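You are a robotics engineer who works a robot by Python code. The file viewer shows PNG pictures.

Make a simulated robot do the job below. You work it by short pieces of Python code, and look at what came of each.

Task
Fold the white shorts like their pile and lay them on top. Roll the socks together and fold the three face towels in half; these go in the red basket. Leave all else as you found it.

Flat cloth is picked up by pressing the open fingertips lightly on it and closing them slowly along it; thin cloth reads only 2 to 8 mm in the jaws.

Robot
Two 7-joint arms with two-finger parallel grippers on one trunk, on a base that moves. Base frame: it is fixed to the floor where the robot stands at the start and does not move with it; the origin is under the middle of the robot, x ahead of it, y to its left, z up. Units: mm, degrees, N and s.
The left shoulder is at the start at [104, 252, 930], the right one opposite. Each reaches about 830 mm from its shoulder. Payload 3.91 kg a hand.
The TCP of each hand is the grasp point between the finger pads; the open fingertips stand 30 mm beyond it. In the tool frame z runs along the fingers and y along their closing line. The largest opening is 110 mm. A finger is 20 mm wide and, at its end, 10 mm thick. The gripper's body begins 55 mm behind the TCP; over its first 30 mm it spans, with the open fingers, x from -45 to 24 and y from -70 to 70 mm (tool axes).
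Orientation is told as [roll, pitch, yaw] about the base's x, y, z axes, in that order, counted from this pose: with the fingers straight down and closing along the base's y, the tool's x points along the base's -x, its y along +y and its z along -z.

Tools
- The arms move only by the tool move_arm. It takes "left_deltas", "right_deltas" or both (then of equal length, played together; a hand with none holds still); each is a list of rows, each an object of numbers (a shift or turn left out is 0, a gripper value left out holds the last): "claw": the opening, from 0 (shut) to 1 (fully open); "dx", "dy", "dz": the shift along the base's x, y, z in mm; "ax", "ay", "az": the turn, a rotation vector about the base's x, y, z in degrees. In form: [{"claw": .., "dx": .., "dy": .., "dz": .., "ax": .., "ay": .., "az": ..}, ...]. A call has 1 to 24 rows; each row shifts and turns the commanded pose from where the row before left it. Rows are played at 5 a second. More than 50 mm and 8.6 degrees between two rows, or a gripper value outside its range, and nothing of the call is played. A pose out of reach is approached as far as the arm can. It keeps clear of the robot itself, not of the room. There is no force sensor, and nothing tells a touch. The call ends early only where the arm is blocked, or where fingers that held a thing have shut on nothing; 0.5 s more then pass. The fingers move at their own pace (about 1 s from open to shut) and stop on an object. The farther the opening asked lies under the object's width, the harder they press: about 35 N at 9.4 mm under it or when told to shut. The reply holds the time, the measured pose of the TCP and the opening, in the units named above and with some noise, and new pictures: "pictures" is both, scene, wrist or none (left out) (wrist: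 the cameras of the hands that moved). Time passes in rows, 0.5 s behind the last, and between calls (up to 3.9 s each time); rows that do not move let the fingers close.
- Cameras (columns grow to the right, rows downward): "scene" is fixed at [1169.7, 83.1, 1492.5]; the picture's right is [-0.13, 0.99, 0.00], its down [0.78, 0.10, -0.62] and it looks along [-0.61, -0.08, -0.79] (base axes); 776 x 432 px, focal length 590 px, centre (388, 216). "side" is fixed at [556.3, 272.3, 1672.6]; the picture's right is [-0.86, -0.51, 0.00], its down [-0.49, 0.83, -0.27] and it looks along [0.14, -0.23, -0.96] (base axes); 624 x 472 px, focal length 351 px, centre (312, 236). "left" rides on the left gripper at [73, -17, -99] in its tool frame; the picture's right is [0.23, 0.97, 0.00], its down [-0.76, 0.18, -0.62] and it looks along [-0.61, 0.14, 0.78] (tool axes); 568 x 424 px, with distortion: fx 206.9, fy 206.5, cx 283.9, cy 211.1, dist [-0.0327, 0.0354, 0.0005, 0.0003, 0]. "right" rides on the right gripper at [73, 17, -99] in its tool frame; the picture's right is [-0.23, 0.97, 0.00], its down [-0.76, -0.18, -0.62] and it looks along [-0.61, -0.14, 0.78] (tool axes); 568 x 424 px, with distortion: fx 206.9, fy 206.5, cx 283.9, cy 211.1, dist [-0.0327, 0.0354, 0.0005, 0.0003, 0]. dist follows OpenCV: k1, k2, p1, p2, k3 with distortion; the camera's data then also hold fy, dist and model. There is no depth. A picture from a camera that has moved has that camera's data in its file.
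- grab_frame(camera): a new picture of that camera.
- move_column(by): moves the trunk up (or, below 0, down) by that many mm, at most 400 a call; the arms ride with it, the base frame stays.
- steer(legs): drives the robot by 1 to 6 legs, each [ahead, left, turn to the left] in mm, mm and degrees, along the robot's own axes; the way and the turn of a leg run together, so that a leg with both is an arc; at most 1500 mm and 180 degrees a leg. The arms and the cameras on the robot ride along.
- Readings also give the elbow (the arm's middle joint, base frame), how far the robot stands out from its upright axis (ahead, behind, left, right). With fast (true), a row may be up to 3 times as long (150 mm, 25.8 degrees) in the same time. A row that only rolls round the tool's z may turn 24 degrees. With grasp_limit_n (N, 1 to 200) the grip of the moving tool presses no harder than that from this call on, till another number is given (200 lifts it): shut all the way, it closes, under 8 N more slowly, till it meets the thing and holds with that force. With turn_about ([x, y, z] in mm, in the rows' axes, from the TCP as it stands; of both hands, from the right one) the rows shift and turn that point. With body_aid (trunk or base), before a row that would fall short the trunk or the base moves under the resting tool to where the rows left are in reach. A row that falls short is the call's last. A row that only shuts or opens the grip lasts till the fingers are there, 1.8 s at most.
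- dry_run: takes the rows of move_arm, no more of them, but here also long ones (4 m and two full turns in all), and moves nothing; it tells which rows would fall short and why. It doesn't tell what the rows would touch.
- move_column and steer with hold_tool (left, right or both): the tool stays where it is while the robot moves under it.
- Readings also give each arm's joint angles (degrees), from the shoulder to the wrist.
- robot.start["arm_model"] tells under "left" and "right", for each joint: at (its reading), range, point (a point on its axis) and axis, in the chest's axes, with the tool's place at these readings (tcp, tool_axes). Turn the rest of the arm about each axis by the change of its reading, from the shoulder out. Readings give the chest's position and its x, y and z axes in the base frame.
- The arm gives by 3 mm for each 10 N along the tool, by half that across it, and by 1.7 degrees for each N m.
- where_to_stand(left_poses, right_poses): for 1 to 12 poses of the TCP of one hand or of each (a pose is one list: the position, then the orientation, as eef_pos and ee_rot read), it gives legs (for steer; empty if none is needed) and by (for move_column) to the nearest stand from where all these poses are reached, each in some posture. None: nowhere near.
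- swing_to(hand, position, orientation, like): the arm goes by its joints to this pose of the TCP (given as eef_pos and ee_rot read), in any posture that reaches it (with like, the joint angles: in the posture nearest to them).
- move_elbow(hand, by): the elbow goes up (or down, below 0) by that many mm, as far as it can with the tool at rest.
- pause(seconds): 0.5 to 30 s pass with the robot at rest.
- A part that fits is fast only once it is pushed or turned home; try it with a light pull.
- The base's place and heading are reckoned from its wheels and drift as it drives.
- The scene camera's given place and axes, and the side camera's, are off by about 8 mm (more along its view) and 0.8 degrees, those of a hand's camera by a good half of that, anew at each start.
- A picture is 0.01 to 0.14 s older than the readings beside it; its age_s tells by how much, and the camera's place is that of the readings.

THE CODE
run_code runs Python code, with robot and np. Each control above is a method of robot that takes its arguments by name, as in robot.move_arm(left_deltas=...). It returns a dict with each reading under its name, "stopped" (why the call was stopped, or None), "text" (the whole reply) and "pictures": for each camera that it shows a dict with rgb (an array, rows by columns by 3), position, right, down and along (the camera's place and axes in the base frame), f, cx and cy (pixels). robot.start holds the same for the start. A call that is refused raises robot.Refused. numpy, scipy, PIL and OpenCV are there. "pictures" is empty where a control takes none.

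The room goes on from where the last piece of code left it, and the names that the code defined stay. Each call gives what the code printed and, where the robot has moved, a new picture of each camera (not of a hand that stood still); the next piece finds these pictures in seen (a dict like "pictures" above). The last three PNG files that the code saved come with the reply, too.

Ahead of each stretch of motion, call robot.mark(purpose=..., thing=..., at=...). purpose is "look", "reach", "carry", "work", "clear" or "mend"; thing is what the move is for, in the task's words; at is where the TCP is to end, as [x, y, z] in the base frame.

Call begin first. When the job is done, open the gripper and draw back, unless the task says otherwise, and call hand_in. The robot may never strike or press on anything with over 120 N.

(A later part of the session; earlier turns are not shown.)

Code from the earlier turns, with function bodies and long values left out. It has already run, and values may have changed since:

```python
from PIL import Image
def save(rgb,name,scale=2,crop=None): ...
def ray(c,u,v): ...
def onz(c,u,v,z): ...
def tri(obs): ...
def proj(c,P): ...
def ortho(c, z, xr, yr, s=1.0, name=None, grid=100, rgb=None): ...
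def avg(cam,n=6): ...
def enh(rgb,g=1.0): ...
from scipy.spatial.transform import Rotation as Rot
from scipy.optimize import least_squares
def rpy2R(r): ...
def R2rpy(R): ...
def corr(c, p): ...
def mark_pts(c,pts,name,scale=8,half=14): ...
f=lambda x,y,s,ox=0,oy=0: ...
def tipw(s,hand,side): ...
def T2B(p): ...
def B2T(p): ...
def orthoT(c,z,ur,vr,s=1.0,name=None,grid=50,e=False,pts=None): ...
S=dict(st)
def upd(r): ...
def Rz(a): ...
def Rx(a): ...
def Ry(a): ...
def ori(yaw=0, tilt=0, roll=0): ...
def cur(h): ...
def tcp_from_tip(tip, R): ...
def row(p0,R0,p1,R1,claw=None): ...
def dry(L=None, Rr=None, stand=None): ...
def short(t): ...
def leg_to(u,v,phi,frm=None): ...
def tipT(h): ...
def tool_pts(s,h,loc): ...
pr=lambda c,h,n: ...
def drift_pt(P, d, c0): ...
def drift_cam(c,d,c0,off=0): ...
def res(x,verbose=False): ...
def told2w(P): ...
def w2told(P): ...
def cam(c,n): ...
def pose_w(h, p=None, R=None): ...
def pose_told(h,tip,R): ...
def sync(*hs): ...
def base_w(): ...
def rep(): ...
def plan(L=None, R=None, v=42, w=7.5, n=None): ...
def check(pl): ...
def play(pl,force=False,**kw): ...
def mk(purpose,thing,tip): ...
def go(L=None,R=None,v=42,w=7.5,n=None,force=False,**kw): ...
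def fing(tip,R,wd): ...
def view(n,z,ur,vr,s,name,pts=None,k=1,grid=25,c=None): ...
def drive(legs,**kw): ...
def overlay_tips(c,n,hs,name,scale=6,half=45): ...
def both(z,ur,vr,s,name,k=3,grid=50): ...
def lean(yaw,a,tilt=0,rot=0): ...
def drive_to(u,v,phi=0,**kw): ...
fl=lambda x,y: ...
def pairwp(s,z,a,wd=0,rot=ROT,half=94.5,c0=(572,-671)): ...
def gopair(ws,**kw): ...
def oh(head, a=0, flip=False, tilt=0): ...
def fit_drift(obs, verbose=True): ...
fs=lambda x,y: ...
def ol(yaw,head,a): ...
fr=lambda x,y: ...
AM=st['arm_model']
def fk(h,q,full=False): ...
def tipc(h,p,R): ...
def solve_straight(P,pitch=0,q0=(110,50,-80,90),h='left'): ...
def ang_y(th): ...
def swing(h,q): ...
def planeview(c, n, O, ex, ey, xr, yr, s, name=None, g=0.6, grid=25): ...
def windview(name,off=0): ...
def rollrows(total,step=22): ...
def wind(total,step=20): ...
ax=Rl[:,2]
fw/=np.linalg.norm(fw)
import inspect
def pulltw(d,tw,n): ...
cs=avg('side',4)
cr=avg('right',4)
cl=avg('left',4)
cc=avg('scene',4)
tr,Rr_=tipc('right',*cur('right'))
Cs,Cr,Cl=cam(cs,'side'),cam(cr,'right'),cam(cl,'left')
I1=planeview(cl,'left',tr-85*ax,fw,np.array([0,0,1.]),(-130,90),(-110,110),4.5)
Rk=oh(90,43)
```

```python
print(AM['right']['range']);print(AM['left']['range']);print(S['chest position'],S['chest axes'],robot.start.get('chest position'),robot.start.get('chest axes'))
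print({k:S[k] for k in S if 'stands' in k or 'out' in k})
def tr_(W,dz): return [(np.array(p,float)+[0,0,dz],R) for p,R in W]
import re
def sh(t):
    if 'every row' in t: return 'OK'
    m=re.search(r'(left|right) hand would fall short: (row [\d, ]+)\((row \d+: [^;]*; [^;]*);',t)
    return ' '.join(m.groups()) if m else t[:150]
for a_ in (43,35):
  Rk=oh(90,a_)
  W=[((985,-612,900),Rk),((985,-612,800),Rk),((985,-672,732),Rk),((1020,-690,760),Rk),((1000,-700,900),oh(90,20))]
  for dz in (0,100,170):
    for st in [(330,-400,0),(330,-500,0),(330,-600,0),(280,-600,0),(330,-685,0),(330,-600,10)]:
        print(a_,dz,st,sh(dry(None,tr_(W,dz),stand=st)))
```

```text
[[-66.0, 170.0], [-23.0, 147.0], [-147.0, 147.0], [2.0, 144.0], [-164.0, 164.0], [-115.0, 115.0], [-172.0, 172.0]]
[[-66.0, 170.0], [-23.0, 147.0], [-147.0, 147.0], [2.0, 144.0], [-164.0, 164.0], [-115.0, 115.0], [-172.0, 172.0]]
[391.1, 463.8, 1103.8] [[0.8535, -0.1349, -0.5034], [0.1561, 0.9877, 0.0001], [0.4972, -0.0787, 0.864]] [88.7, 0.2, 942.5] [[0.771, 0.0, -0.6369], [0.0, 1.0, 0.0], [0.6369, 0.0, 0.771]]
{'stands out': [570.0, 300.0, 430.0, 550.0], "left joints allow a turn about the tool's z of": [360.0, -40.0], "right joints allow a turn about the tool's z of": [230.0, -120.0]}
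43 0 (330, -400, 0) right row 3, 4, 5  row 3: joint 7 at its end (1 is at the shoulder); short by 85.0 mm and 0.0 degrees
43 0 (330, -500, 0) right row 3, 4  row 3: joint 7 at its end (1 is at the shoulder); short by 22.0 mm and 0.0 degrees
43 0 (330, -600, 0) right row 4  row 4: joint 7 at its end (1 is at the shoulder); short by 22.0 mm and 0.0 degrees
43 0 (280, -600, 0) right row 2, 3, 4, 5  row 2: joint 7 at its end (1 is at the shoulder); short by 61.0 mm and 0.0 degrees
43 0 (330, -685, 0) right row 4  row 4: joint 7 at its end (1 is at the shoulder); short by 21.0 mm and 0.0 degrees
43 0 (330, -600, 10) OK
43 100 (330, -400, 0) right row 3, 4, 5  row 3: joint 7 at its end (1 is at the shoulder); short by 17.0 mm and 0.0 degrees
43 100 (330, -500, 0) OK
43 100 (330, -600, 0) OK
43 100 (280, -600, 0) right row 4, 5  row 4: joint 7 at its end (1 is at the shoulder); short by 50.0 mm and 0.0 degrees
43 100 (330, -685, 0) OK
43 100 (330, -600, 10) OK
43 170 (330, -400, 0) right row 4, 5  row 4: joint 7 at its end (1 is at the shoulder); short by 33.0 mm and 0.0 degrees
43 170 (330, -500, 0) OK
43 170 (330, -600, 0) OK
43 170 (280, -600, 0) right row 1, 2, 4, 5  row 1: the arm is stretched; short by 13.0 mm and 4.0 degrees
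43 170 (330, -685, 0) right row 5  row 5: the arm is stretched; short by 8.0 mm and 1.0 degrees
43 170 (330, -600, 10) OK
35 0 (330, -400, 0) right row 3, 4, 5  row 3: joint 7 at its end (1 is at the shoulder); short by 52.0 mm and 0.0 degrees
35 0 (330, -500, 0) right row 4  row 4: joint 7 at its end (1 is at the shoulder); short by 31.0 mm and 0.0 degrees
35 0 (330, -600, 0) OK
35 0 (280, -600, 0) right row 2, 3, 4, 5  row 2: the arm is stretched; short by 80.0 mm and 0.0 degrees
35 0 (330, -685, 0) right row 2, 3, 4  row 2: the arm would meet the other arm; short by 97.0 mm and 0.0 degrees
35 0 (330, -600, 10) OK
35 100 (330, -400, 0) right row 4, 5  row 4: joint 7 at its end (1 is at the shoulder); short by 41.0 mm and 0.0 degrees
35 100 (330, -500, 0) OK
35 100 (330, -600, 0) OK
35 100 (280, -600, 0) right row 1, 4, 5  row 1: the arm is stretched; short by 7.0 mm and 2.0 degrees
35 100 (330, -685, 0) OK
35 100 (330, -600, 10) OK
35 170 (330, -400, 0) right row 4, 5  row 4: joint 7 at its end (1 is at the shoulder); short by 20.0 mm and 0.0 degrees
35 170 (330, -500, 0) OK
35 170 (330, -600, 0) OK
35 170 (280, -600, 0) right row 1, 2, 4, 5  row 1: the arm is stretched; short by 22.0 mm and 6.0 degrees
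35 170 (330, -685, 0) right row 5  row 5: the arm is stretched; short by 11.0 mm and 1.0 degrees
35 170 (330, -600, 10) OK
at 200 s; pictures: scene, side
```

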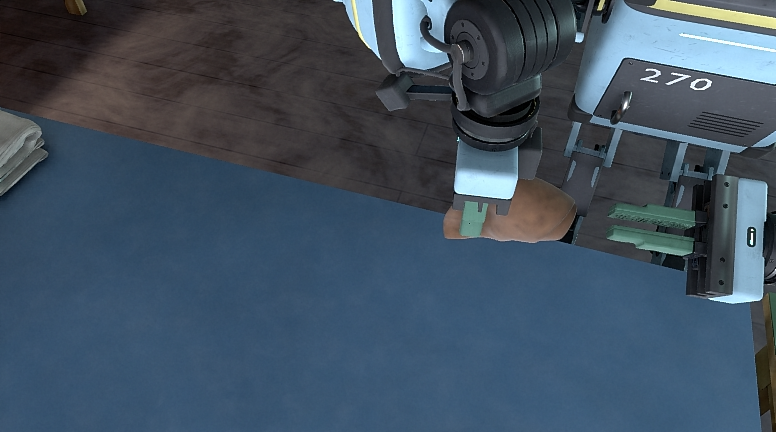

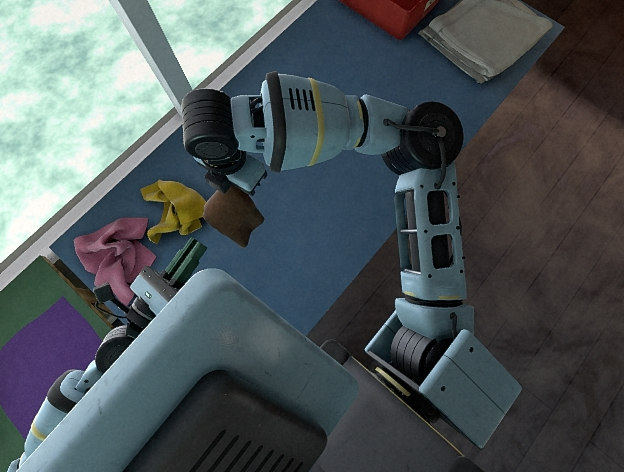

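```python
st0=robot.start['pictures']
Image.fromarray(enh(st0['scene']['rgb'])).resize((1164,648),Image.LANCZOS).save('a.png')
Image.fromarray(enh(cc['rgb'],0.5)).crop((500,0,776,300)).resize((1104,1200),Image.LANCZOS).save('b.png')
Image.fromarray(enh(cr['rgb'],0.5)).crop((370,80,568,380)).resize((792,1200),Image.LANCZOS).save('c.png')
print(robot.start.get('stands out'),S['robot x, y, heading'])
```

```text
[470.0, 320.0, 500.0, 580.0] [336.5, 469.8, -8.9]
at 200 s; pictures: a.png, b.png, c.png
```

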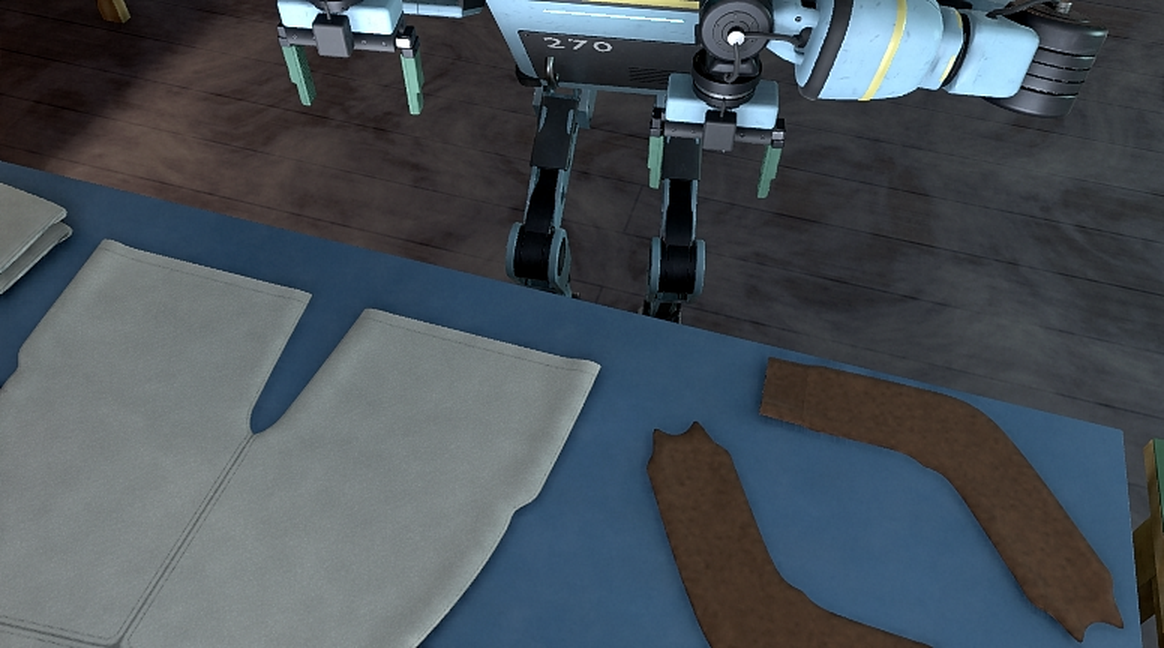

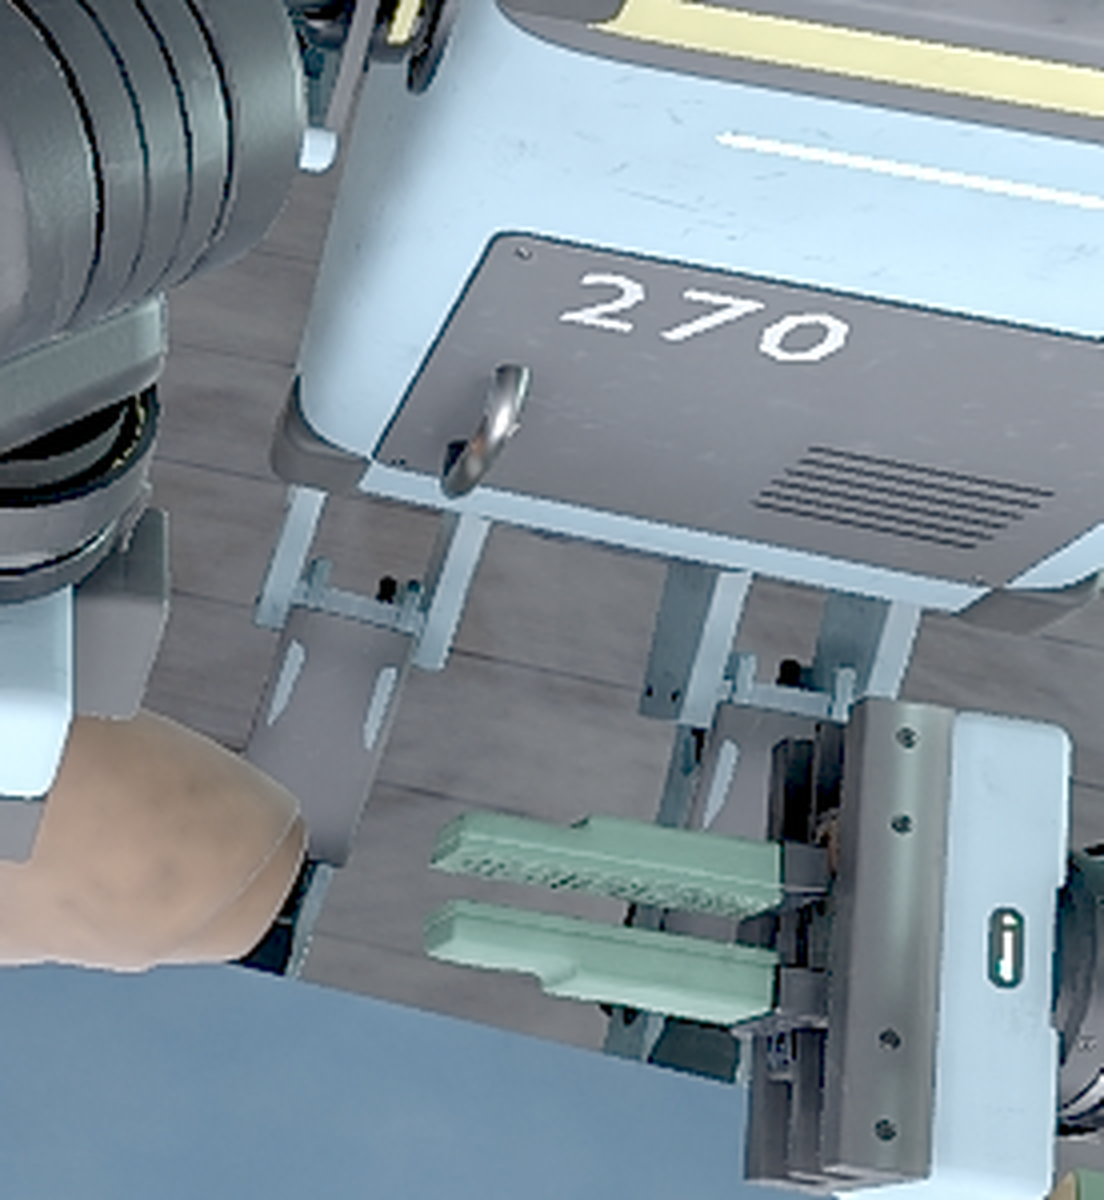

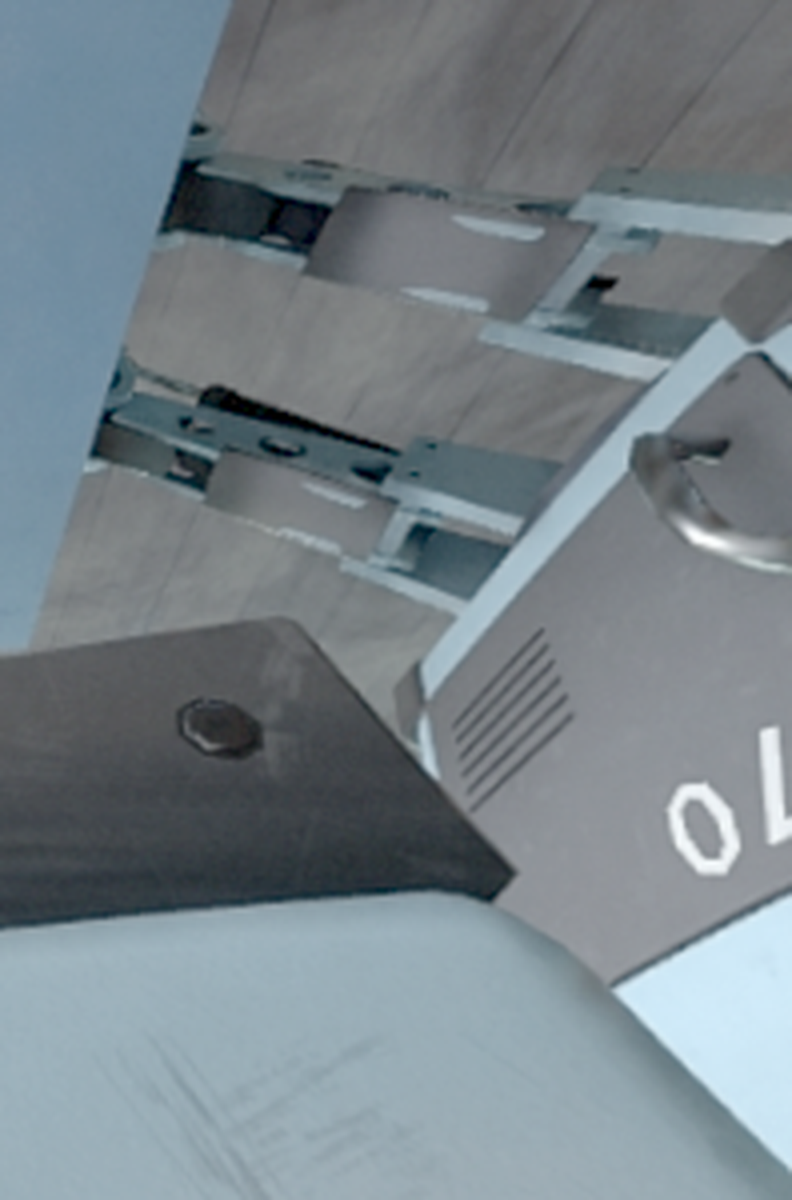

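```python
Cc=cam(cc,'scene')
def sc(x,y):return 500+(x+.5)/4-.5,(y+.5)/4-.5
def rc(x,y):return 370+(x+.5)/4-.5,80+(y+.5)/4-.5
pts={'0':((805,338),(703,828)),'panelR':((370,458),(757,350)),'panelL':((1005,587),(428,708)),'thighR top':((418,665),(485,335)),'thighR low':((345,862),(305,275)),'thighR in':((258,622),(572,212))}
Cx=np.array(S['chest axes']).T;c0=np.array(S['chest position']);bw=base_w()
C0=np.array(robot.start['chest axes']).T;c00=np.array(robot.start['chest position'])
print('chest rel base',B2T(told2w(c0))-[bw[0],bw[1],0])
for k,(p1,p2) in pts.items():
    p,e=tri([(Cc,*sc(*p1)),(Cr,*rc(*p2))]);loc=Cx.T@(w2told(p)-c0)
    print(k,(B2T(p)-[bw[0],bw[1],0]).round(),np.round(e,1),'chest frame',loc.round(),'at start height',(c00+C0@loc).round())
for h in ('left','right'):
    print(h,[p.round() for p in fk(h,S[h+'_joint angles'],True)[2]])
```

```text
chest rel base [  54.88386351    2.21845138 1103.8       ]
0 [120. -15. 977.] [1.1 1.1] chest frame [120. -17. -77.] at start height [132. -17. 807.]
panelR [  28. -130.  816.] [1.2 1.2] chest frame [ 123. -132. -261.] at start height [  17. -132.  663.]
panelL [ 20. 133. 808.] [1.5 1.5] chest frame [ 118.  130. -273.] at start height [  6. 130. 657.]
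thighR top [ -1. -72. 677.] [0.1 0.1] chest frame [ 166.  -75. -397.] at start height [-36. -74. 531.]
thighR low [ 49. -78. 582.] [1.1 1.1] chest frame [ 258.  -80. -454.] at start height [ -1. -80. 428.]
thighR in [   9. -151.  691.] [1. 1.] chest frame [ 169. -154. -379.] at start height [ -22. -153.  542.]
left [array([ 329.,  713., 1094.]), array([ 329.,  783., 1094.]), array([ 417.,  827., 1077.]), array([ 635.,  903., 1037.]), array([ 680.,  811., 1038.]), array([ 712.,  605., 1049.]), array([ 720.,  550., 1052.])]
right [array([ 326.,  349., 1094.]), array([ 326.,  279., 1094.]), array([ 387.,  205., 1120.]), array([ 551.,   52., 1189.]), array([ 634.,  105., 1219.]), array([ 765.,  262., 1263.]), array([ 765.,  261., 1208.])]
at 200 s; pictures: none, as the robot has not moved
```

```python
def chest_at(z):
    k=(z-942.5)/(1103.8-942.5);pit=39.56+k*(30.2-39.56)
    return np.array([88.7+k*(54.9-88.7),1,z]),Ry(pit)
def dry2(L=None,Rr=None,stand=None,chz=None):
    kw={};c,Cm=chest_at(chz);M=Rz(stand[2]);c=np.array([stand[0],stand[1],0])+M@c;Cm=M@Cm
    Cx=np.array(S['chest axes']).T;U,_,Vt=np.linalg.svd(Cx);Cx=U@Vt;c0=np.array(S['chest position'])
    for h,W in(('left',L),('right',Rr)):
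        if not W: continue
        p,R=cur(h);rows=[]
        for w in W:
            q=c0+Cx@Cm.T@(tcp_from_tip(w[0],w[1])-c);Q=Cx@Cm.T@w[1]
            rows.append(row(p,R,q,Q));p,R=q,Q
        kw[h+'_deltas']=rows
    return robot.dry_run(**kw)['text']
print(Ry(39.56).T.round(3))
Rk=oh(90,42)
W=tr_([((930,-680,920),oh(50,20)),((985,-612,880),Rk),((985,-612,800),Rk),((985,-672,732),Rk),((1015,-690,750),Rk),((1000,-720,900),oh(80,25))],0)
for chz in (950,980,1020):
    for st in [(310,-520,0),(330,-520,0),(310,-580,0),(330,-580,0),(310,-560,8)]:
        print(chz,st,sh(dry2(None,W,st,chz)))
q0=np.array(S['left_joint angles'],float)
rollpts=[tr-d*ax+f_*fw+[0,0,z_] for d in (0,50,98) for f_,z_ in((30,25),(0,55),(0,0),(-30,25),(-62,-35))]
for q1 in ([114,28,-79,119,89,-99,-5],[110,74,-73,124,91,-97,-46],[120,35,-80,110,95,-85,10]):
    q1=np.array(q1,float);out=[]
    for s in np.linspace(0,1,11):
        p,R=fk('left',q0+s*(q1-q0));t,R=tipc('left',p,R)
        out.append(round(min(np.linalg.norm(t-x) for x in rollpts)))
    print(t.round(),R2rpy(R).round(),out)
```

```text
[[ 0.771  0.    -0.637]
 [ 0.     1.     0.   ]
 [ 0.637  0.     0.771]]
950 (310, -520, 0) OK
950 (330, -520, 0) OK
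950 (310, -580, 0) OK
950 (330, -580, 0) OK
950 (310, -560, 8) OK
980 (310, -520, 0) OK
980 (330, -520, 0) OK
980 (310, -580, 0) OK
980 (330, -580, 0) OK
980 (310, -560, 8) OK
1020 (310, -520, 0) OK
1020 (330, -520, 0) OK
1020 (310, -580, 0) OK
1020 (330, -580, 0) OK
1020 (310, -560, 8) OK
[664. 603. 900.] [  0.  -1. -96.] [37, 33, 55, 68, 93, 123, 153, 183, 213, 243, 273]
[673. 878. 905.] [  1.   0. -96.] [37, 60, 91, 130, 176, 225, 282, 343, 407, 472, 537]
[732. 605. 939.] [ -4. -14. -65.] [37, 34, 46, 65, 75, 95, 122, 154, 189, 227, 265]
at 200 s; pictures: scene, side
```

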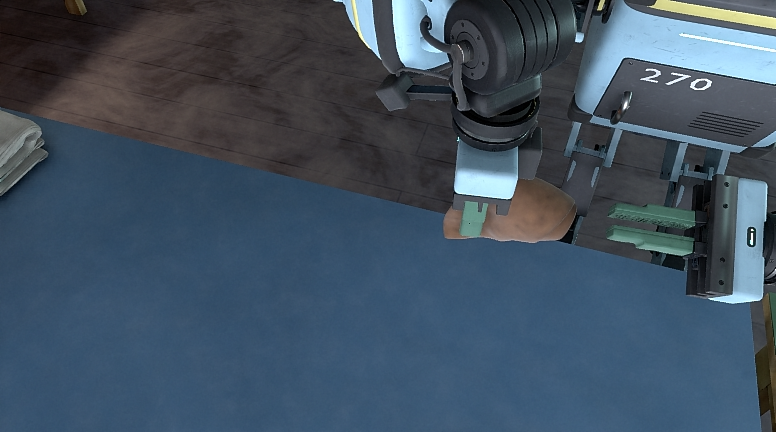

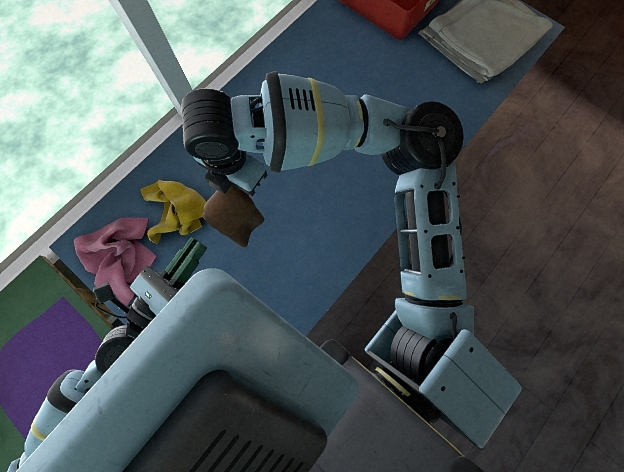

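```python
def pw(u,z,a,half=135,vc=-684,tilt=0): return (np.array([u,vc+half,z],float),lean(-90,a,tilt)),(np.array([u,vc-half,z],float),lean(90,a,tilt))
ws=[pw(900,1030,20),pw(1140,1030,55),pw(1150,900,55),pw(1080,820,40),pw(1040,745,25),pw(990,745,15)]
wp=[pw(933,900,10,125,885),pw(933,718,0,125,885),pw(900,1000,10,125,885)]
for chz in (960,1000,1040):
    for bu in (280,300,320):
        print(chz,bu,sh(dry2([w[0] for w in ws],[w[1] for w in ws],(bu,-660,0),chz)),'|',sh(dry2([w[0] for w in wp],[w[1] for w in wp],(bu,960,0),chz)))
def ikn(h,tip,R,qn,wq=0.02):
    p,Q=pose_told(h,np.array(tip,float),R);rg=np.array(AM[h]['range'])
    def r(q):
        p1,Q1=fk(h,q);return np.r_[p1-p,np.degrees(Rot.from_matrix(Q1@Q.T).as_rotvec())*3,wq*(q-qn)]
    s=least_squares(r,np.clip(qn,rg[:,0]+1,rg[:,1]-1),bounds=(rg[:,0],rg[:,1]));return s.x,np.abs(s.fun[:6]).max()
q1,e=ikn('left',(740,760,1020),lean(-90,20),np.array([125,45,-80,112,100,-90,-20.]));print(q1.round(),e)
for s in np.linspace(0,1,11):
    p,R,js=fk('left',q0+s*(q1-q0),True);t,R=tipc('left',p,R);print(t.round(),js[3].round(),round(min(np.linalg.norm(t-x) for x in rollpts)))
```

```text
960 280 left row 1, 2, 3, 4, 5, 6  row 1: joint 5, 7 at its end (1 is at the shoulder); short by 246.0 mm and 105.0 degrees | left row 1, 2, 3  row 1: joint 5, 7 at its end (1 is at the shoulder); short by 175.0 mm and 111.0 degrees
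960 300 left row 1, 2, 3, 4, 5, 6  row 1: joint 5, 7 at its end (1 is at the shoulder); short by 243.0 mm and 106.0 degrees | left row 1, 2, 3  row 1: joint 5, 7 at its end (1 is at the shoulder); short by 166.0 mm and 111.0 degrees
960 320 left row 1, 2, 3, 4, 5, 6  row 1: joint 5, 7 at its end (1 is at the shoulder); short by 239.0 mm and 106.0 degrees | left row 1, 2, 3  row 1: joint 5, 7 at its end (1 is at the shoulder); short by 158.0 mm and 111.0 degrees
1000 280 left row 1, 2, 3, 4, 5, 6  row 1: joint 5, 7 at its end (1 is at the shoulder); short by 221.0 mm and 106.0 degrees | left row 1, 2, 3  row 1: joint 5, 7 at its end (1 is at the shoulder); short by 166.0 mm and 111.0 degrees
1000 300 left row 1, 2, 3, 4, 5, 6  row 1: joint 5, 7 at its end (1 is at the shoulder); short by 215.0 mm and 106.0 degrees | left row 1, 2, 3  row 1: joint 5, 7 at its end (1 is at the shoulder); short by 156.0 mm and 111.0 degrees
1000 320 left row 1, 2, 3, 4, 5, 6  row 1: joint 5, 7 at its end (1 is at the shoulder); short by 211.0 mm and 106.0 degrees | left row 1, 2, 3  row 1: joint 5, 7 at its end (1 is at the shoulder); short by 148.0 mm and 111.0 degrees
1040 280 left row 1, 2, 3, 4, 5, 6  row 1: joint 5, 7 at its end (1 is at the shoulder); short by 201.0 mm and 106.0 degrees | left row 1, 2, 3  row 1: joint 5, 7 at its end (1 is at the shoulder); short by 170.0 mm and 111.0 degrees
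1040 300 left row 1, 2, 3, 4, 5, 6  row 1: joint 5, 7 at its end (1 is at the shoulder); short by 195.0 mm and 106.0 degrees | left row 1, 2, 3  row 1: joint 5, 7 at its end (1 is at the shoulder); short by 160.0 mm and 112.0 degrees
1040 320 left row 1, 2, 3, 4, 5, 6  row 1: joint 5, 7 at its end (1 is at the shoulder); short by 190.0 mm and 106.0 degrees | left row 1, 2, 3  row 1: joint 5, 7 at its end (1 is at the shoulder); short by 151.0 mm and 112.0 degrees
[132.  54. -79. 123.  88. -96. -22.] 0.002356680821999906
[ 745.  385. 1064.] [ 635.  903. 1037.] 37
[ 722.  400. 1063.] [ 631.  918. 1051.] 45
[ 704.  419. 1055.] [ 626.  933. 1064.] 67
[ 692.  444. 1042.] [ 619.  947. 1077.] 96
[ 687.  474. 1027.] [ 612.  961. 1089.] 128
[ 689.  511. 1012.] [ 603.  974. 1101.] 161
[ 697.  552. 1000.] [ 592.  987. 1111.] 203
[708. 599. 994.] [ 581. 1000. 1121.] 247
[721. 650. 995.] [ 569. 1012. 1130.] 295
[ 733.  704. 1003.] [ 556. 1024. 1138.] 347
[ 740.  760. 1020.] [ 543. 1035. 1145.] 400
at 200 s; pictures: scene, side
```

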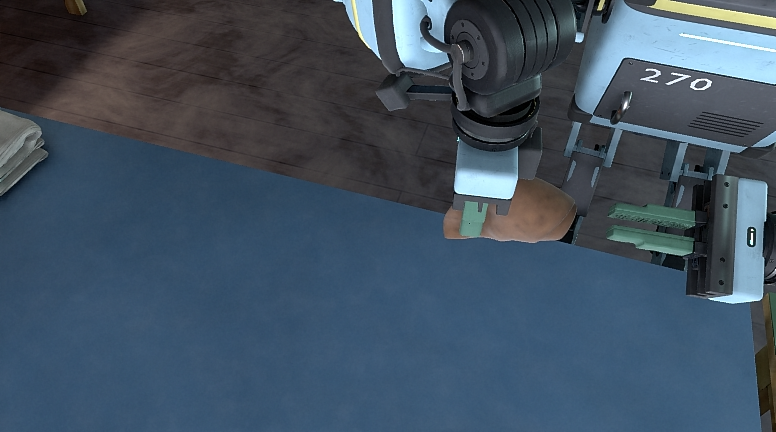

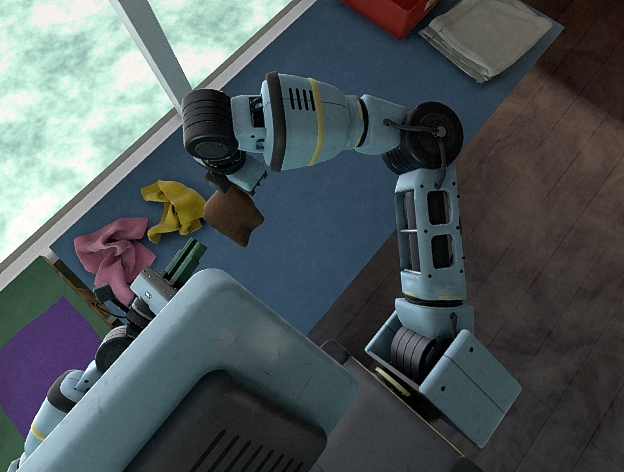

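```python
mk('clear','socks',(740,760,1020))
swing('left',q1);rep()
for chz in (960,1000,1040):
    for bu in (280,300,320):
        print(chz,bu,sh(dry2([w[0] for w in ws],[w[1] for w in ws],(bu,-660,0),chz)),'|',sh(dry2([w[0] for w in wp],[w[1] for w in wp],(bu,960,0),chz)))
```

```text
t 204.9 stopped None base [255.2 528.5  -0.3] chest z 1104.1
left tip [ 740.   760.5 1020.7] meas-cmd [0. 0. 0.] rpy [ 20.    0.  -89.9] w 10.4 q [132, 54, -78, 123, 88, -97, -22] elb [ 517. 1038. 1143.]
right tip [ 765.3  262.8 1039.3] meas-cmd [-0.  -0.1  0.5] rpy [-0.1  0.2 99.1] w 10.4 q [143, 48, -93, 97, 107, -102, -49] elb [ 557.   56. 1189.]
960 280 OK | OK
960 300 OK | OK
960 320 OK | OK
1000 280 OK | OK
1000 300 OK | OK
1000 320 OK | OK
1040 280 OK | OK
1040 300 OK | OK
1040 320 OK | OK
at 205 s; pictures: scene, left, side
```

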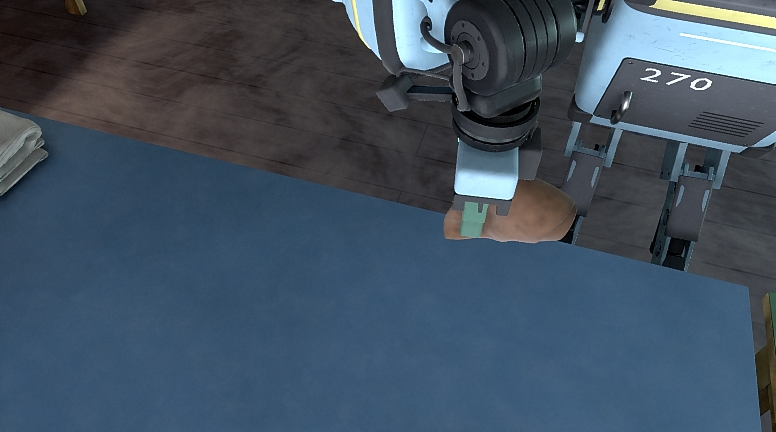

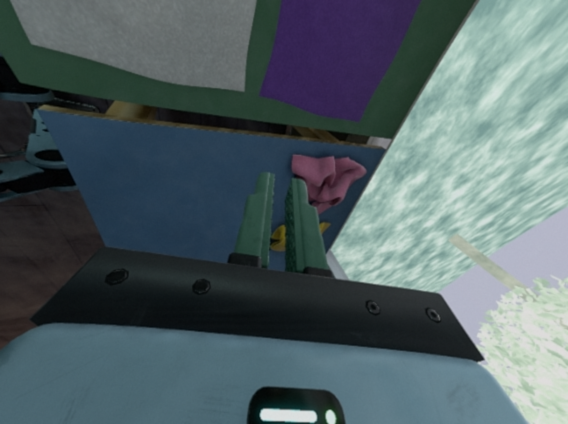

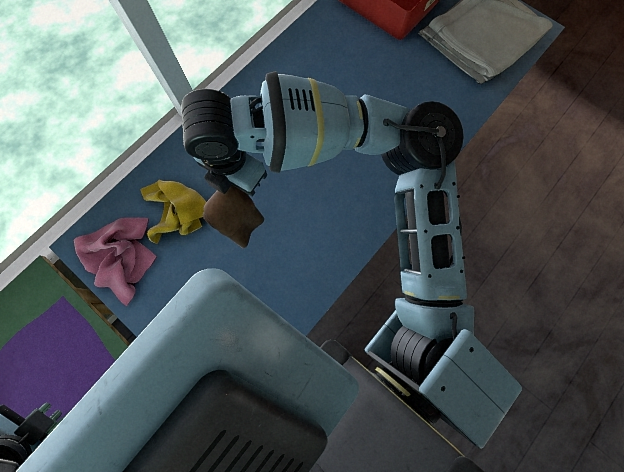

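```python
print(sh(dry2(None,W,(315,-520,0),1030)))
cl_tow=avg('left',3);cl_tow_cam=cam(cl_tow,'left')
mk('carry','socks',(985,-672,732))
r=upd(robot.move_column(by=-75));sync();rep()
if not r['stopped']:
    drive_to(315,-520,0);rep()
```

```text
OK
t 206.4 stopped None base [255.1 528.5  -0.3] chest z 1033.9
left tip [739.3 759.5 946.2] meas-cmd [0. 0. 0.] rpy [ 20.1   0.1 -90.2] w 10.4 q [113, 48, -50, 126, 81, -114, -22] elb [ 554. 1018.  992.]
right tip [765.  263.  965.4] meas-cmd [0. 0. 0.] rpy [-0.1 -0.2 98.9] w 10.4 q [129, 47, -67, 100, 98, -115, -44] elb [ 587.   59. 1053.]
t 225.4 stopped None base [ 300.9 -547.4   -0.4] chest z 1033.7
left tip [ 785.  -317.4  945.4] meas-cmd [0. 0. 0.] rpy [ 20.1   0.1 -90.2] w 10.4 q [113, 48, -50, 125, 81, -114, -22] elb [635. -56. 992.]
right tip [ 809.9 -814.7  964. ] meas-cmd [0. 0. 0.] rpy [-0.1 -0.2 98.9] w 10.4 q [129, 47, -67, 100, 98, -115, -44] elb [  667. -1017.  1053.]
at 226 s; pictures: scene, right, left, side
```

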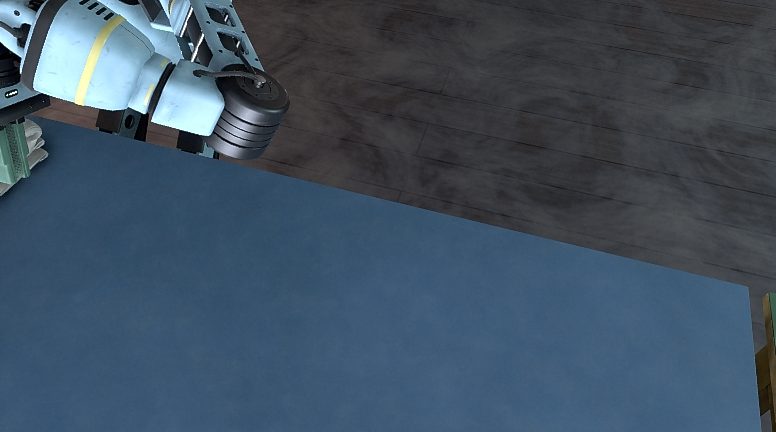

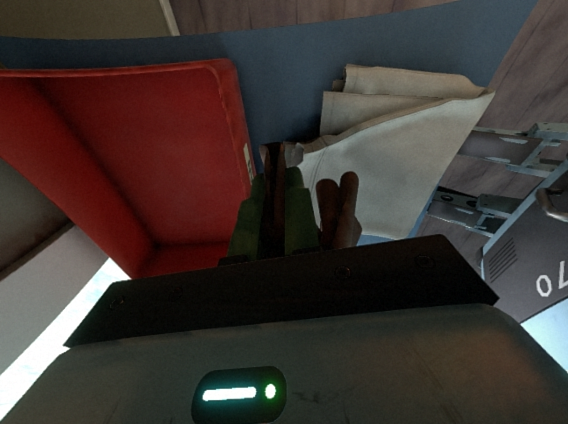

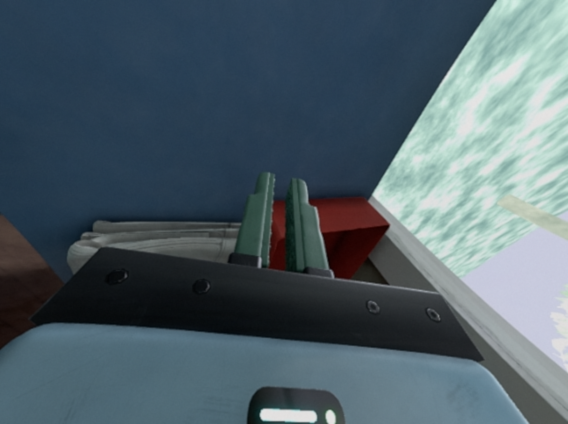

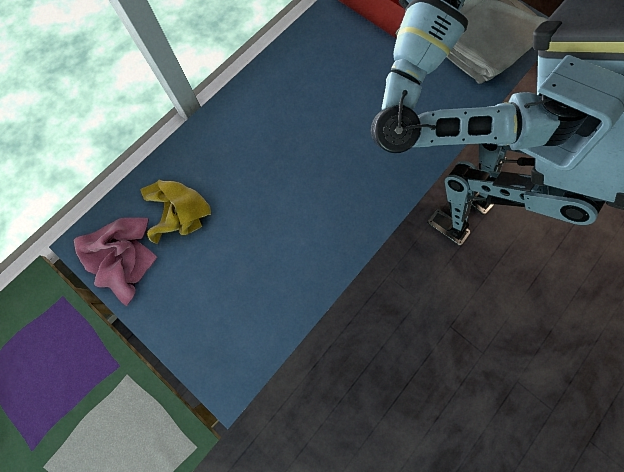

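```python
cr=avg('right',5);cl=avg('left',5)
view('right',823,(760,1260),(-960,-440),1.8,'a.png',c=cr,grid=50)
view('right',720.5,(440,1260),(-1000,-440),1.3,'b.png',c=cr,grid=50)
Image.fromarray(enh(cr['rgb'],0.5)).resize((1136,848),Image.LANCZOS).save('c.png')
```

```text
at 226 s; pictures: a.png, b.png, c.png
```

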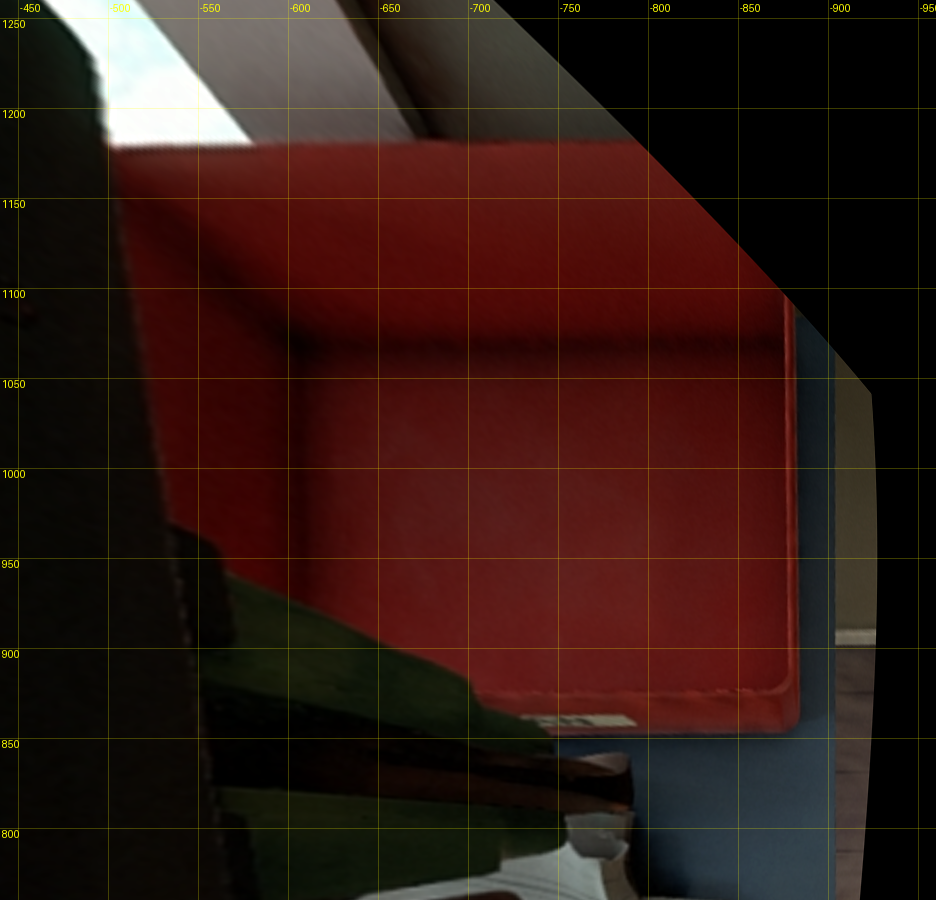

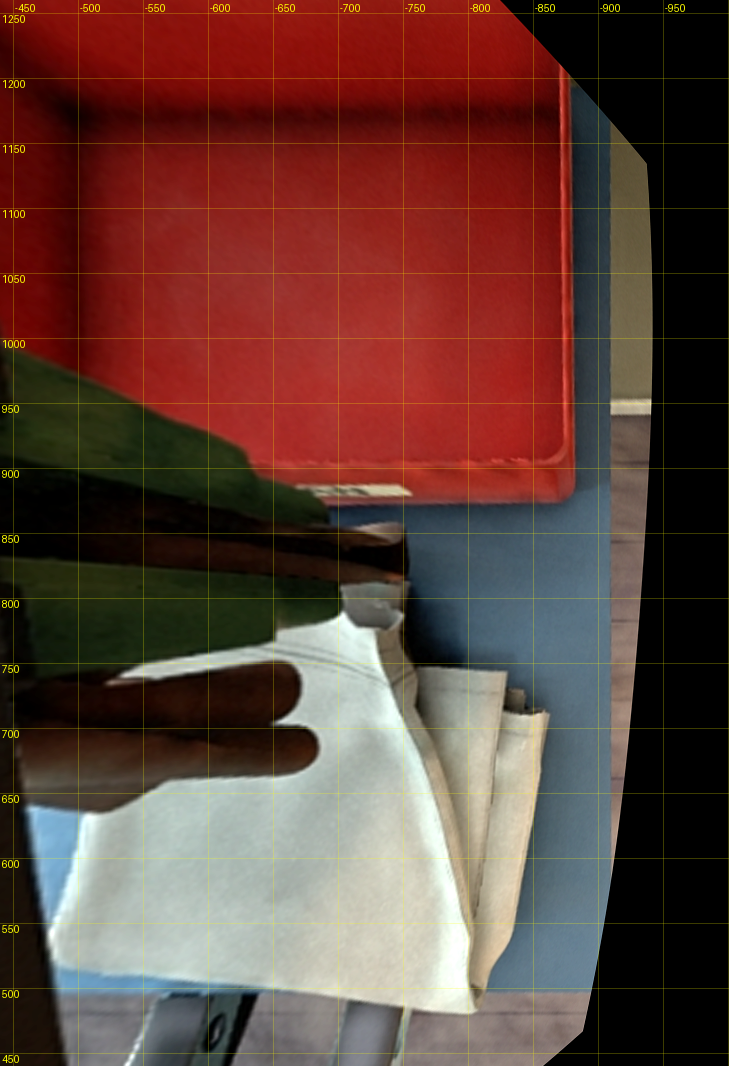

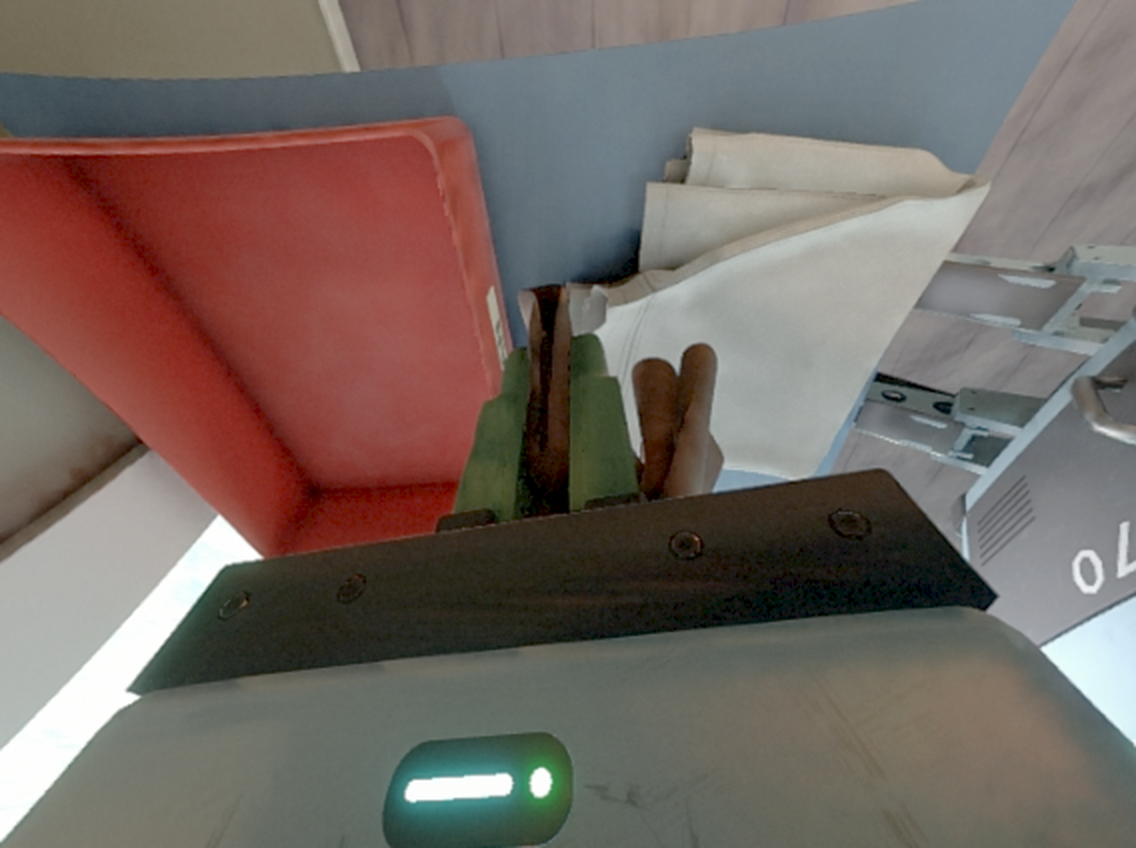

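```python
Rk=oh(90,42)
mk('carry','socks',(988,-672,733))
ok=go(R=[((925,-695,950),oh(52,20),0),((988,-618,905),oh(86,40),0),((988,-610,815),Rk,0)],v=[36,30,25])
rep()
cr=avg('right',4);Image.fromarray(enh(cr['rgb'],0.5)).resize((1136,848),Image.LANCZOS).save('c.png')
print([p.round() for p in fk('right',S['right_joint angles'],True)[2]])
```

```text
t 229.7 stopped None base [ 300.9 -547.7   -0.4] chest z 1033.7
left tip [ 784.9 -317.2  945.4] meas-cmd [-0.1  0.2  0. ] rpy [ 20.1   0.1 -90.2] w 10.4 q [113, 48, -50, 125, 81, -114, -22] elb [635. -56. 992.]
right tip [ 988.1 -609.9  815.4] meas-cmd [0.1 0.1 0.4] rpy [ -41.9    0.1 -179.9] w 10.0 q [110, 16, -61, 48, 100, -80, -155] elb [ 737. -857.  953.]
[array([ 382., -728., 1022.]), array([ 381., -798., 1022.]), array([ 474., -826.,  998.]), array([ 701., -867.,  953.]), array([ 802., -848.,  953.]), array([ 988., -759.,  982.]), array([ 988., -722.,  941.])]
at 231 s; pictures: scene, right, side, c.png
```

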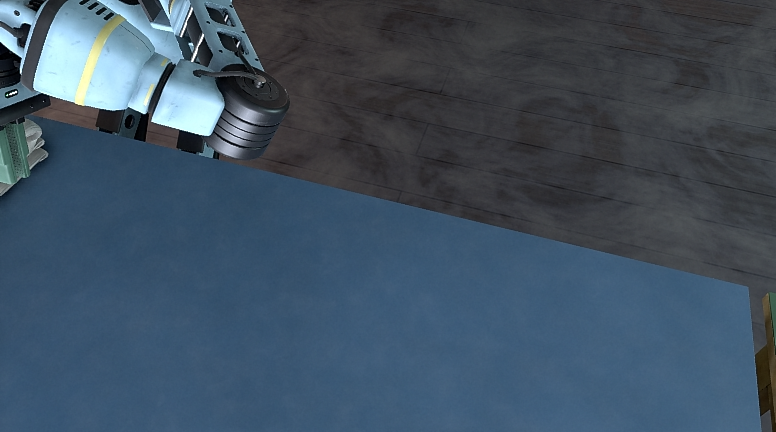

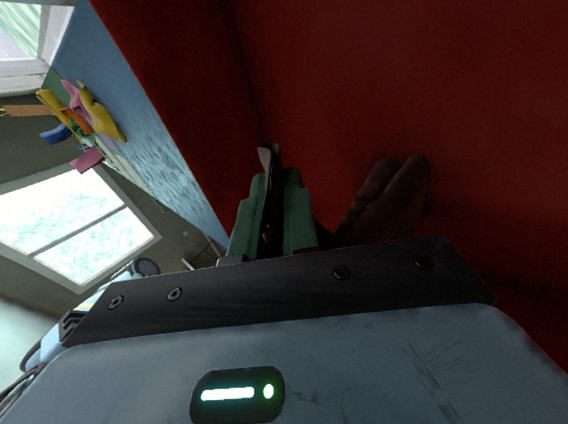

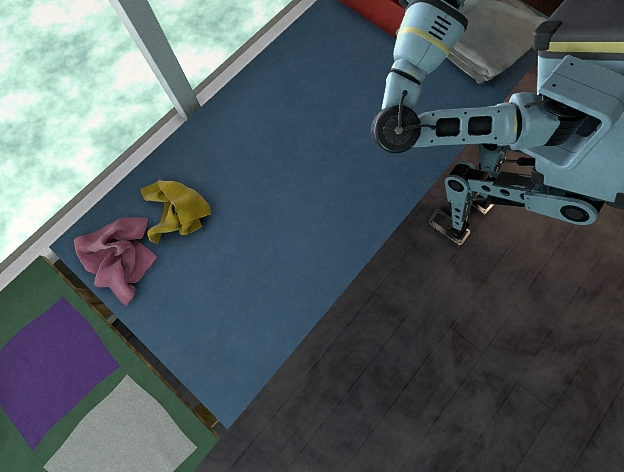

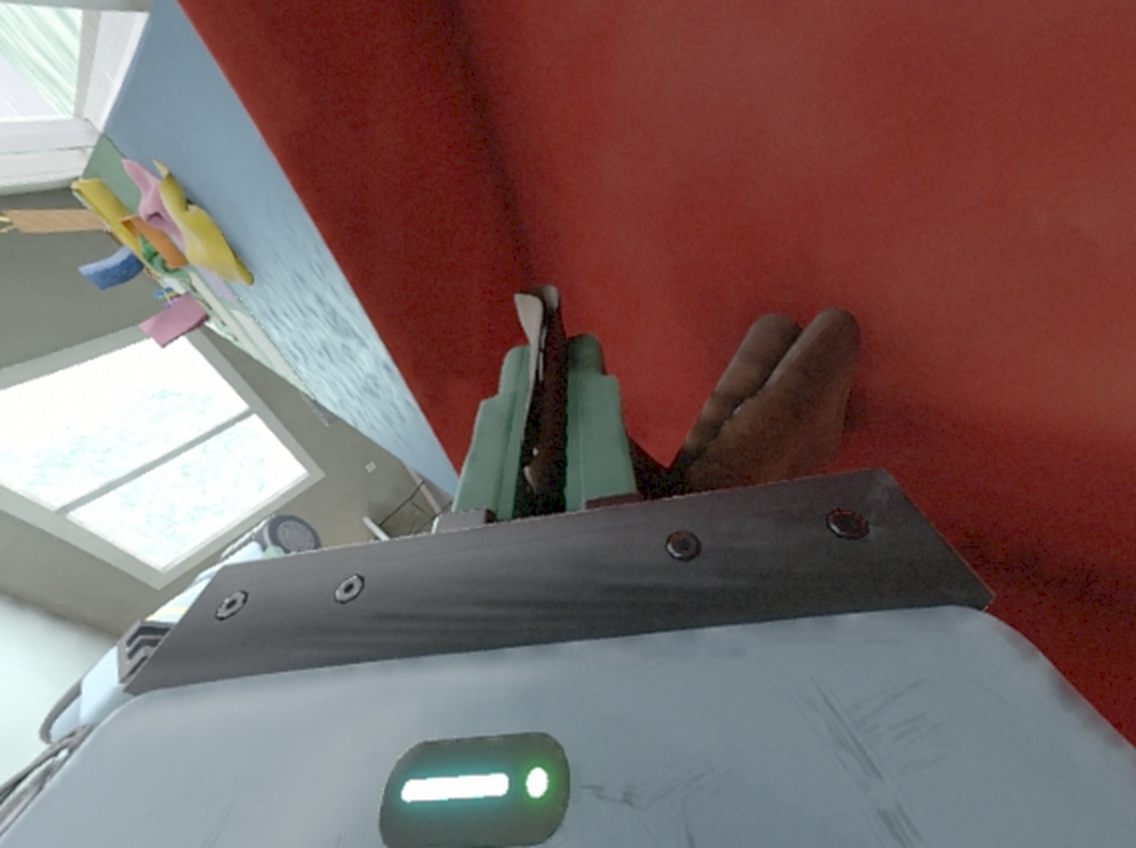

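```python
planeview(cr,'right',np.array([962,0,0.]),np.array([0,-1.,0]),np.array([0,0,1.]),(540,760),(690,900),4,'a.png',grid=10)
qn=np.array(S['right_joint angles'],float)
def fore_clear(h,q):
    js=fk(h,q,True)[2];e,w_=js[4],js[5];best=1e9
    rim=[np.array([876,v,823.]) for v in np.arange(-880,-495,5)]+[np.array([u,v,823.]) for u in np.arange(876,1180,5) for v in(-877,-497)]
    rim=np.array(rim);d=(w_-e)/np.linalg.norm(w_-e)
    for s,rad in((0,50),(40,55),(80,66),(120,66),(160,58),(200,50)):
        best=min(best,np.linalg.norm(rim-(w_-s*d),axis=1).min()-rad)
    return round(best)
for a_ in (42,36):
    q,e=ikn('right',(988,-680,733),oh(90,a_),qn);print(a_,q.round(),round(e,1),fk('right',q,True)[2][3].round(),fore_clear('right',q))
    for j3 in (-70,-85,-100):
        qq=qn.copy();qq[2]=j3;q,e=ikn('right',(988,-680,733),oh(90,a_),qq,wq=np.array([.002,.002,.05,.002,.002,.002,.002]));print('  ',q.round(),round(e,1),fk('right',q,True)[2][3].round(),fore_clear('right',q))
```

```text
42 [ 103.   20.  -60.   41.  101.  -79. -169.] 0.0 [ 686. -889.  920.] 13
   [ 106.   21.  -70.   41.  110.  -75. -170.] 0.0 [ 689. -894.  933.] 19
   [ 111.   22.  -85.   41.  124.  -71. -172.] 0.0 [ 692. -898.  952.] 26
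   [ 111.   22.  -85.   41.  124.  -71. -172.] 0.1 [ 692. -898.  953.] 26
36 [ 105.   20.  -63.   43.   98.  -79. -164.] 0.0 [ 690. -887.  928.] 25
   [ 107.   20.  -70.   43.  104.  -76. -165.] 0.0 [ 691. -890.  938.] 30
   [ 113.   21.  -85.   43.  117.  -71. -167.] 0.0 [ 695. -895.  959.] 41
   [ 118.   21. -100.   43.  131.  -67. -170.] 0.0 [ 699. -894.  980.] 49
at 231 s; pictures: a.png
```

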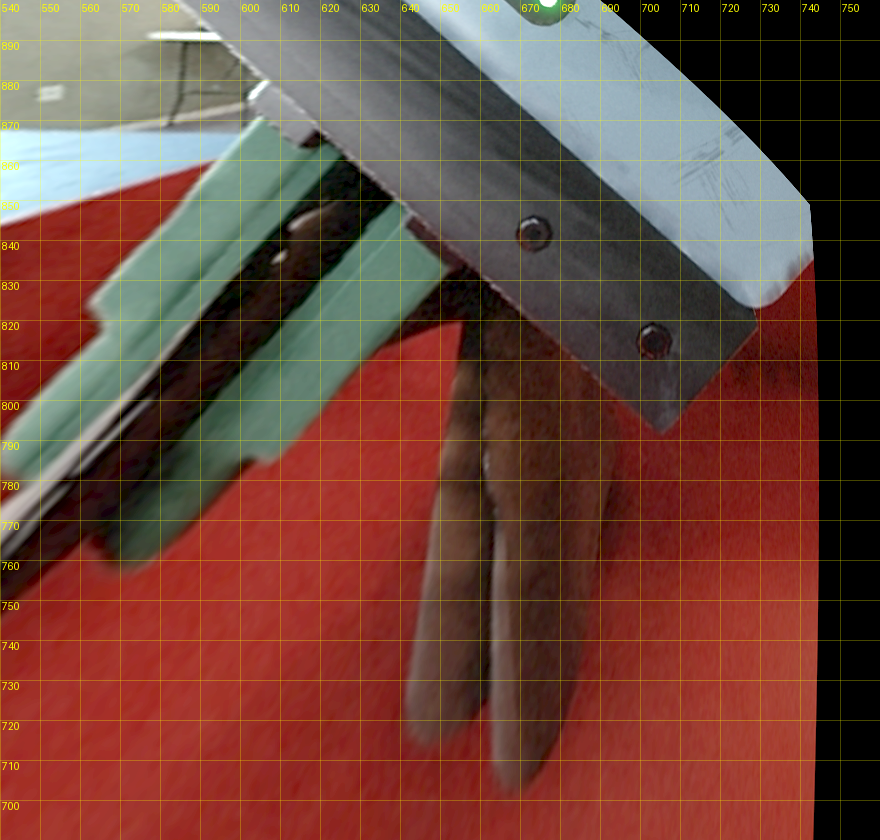

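```python
ok=go(R=[((988,-645,792),oh(90,41),0),((988,-698,745),oh(90,38),0)],v=[14,14])
rep()
cr=avg('right',4);Image.fromarray(enh(cr['rgb'],0.5)).resize((1136,848),Image.LANCZOS).save('c.png')
print(fore_clear('right',np.array(S['right_joint angles'],float)))
```

```text
t 232.9 stopped None base [ 300.8 -547.7   -0.4] chest z 1033.7
left tip [ 784.8 -317.3  945.4] meas-cmd [-0.2  0.1  0. ] rpy [ 20.1   0.1 -90.2] w 10.4 q [113, 48, -50, 125, 81, -114, -22] elb [635. -56. 992.]
right tip [ 987.9 -698.1  745.1] meas-cmd [-0.1 -0.1  0.1] rpy [-38.1  -0.1 179.9] w 10.0 q [106, 22, -63, 44, 100, -80, -166] elb [ 724. -891.  932.]
31
at 233 s; pictures: scene, right, side, c.png
```

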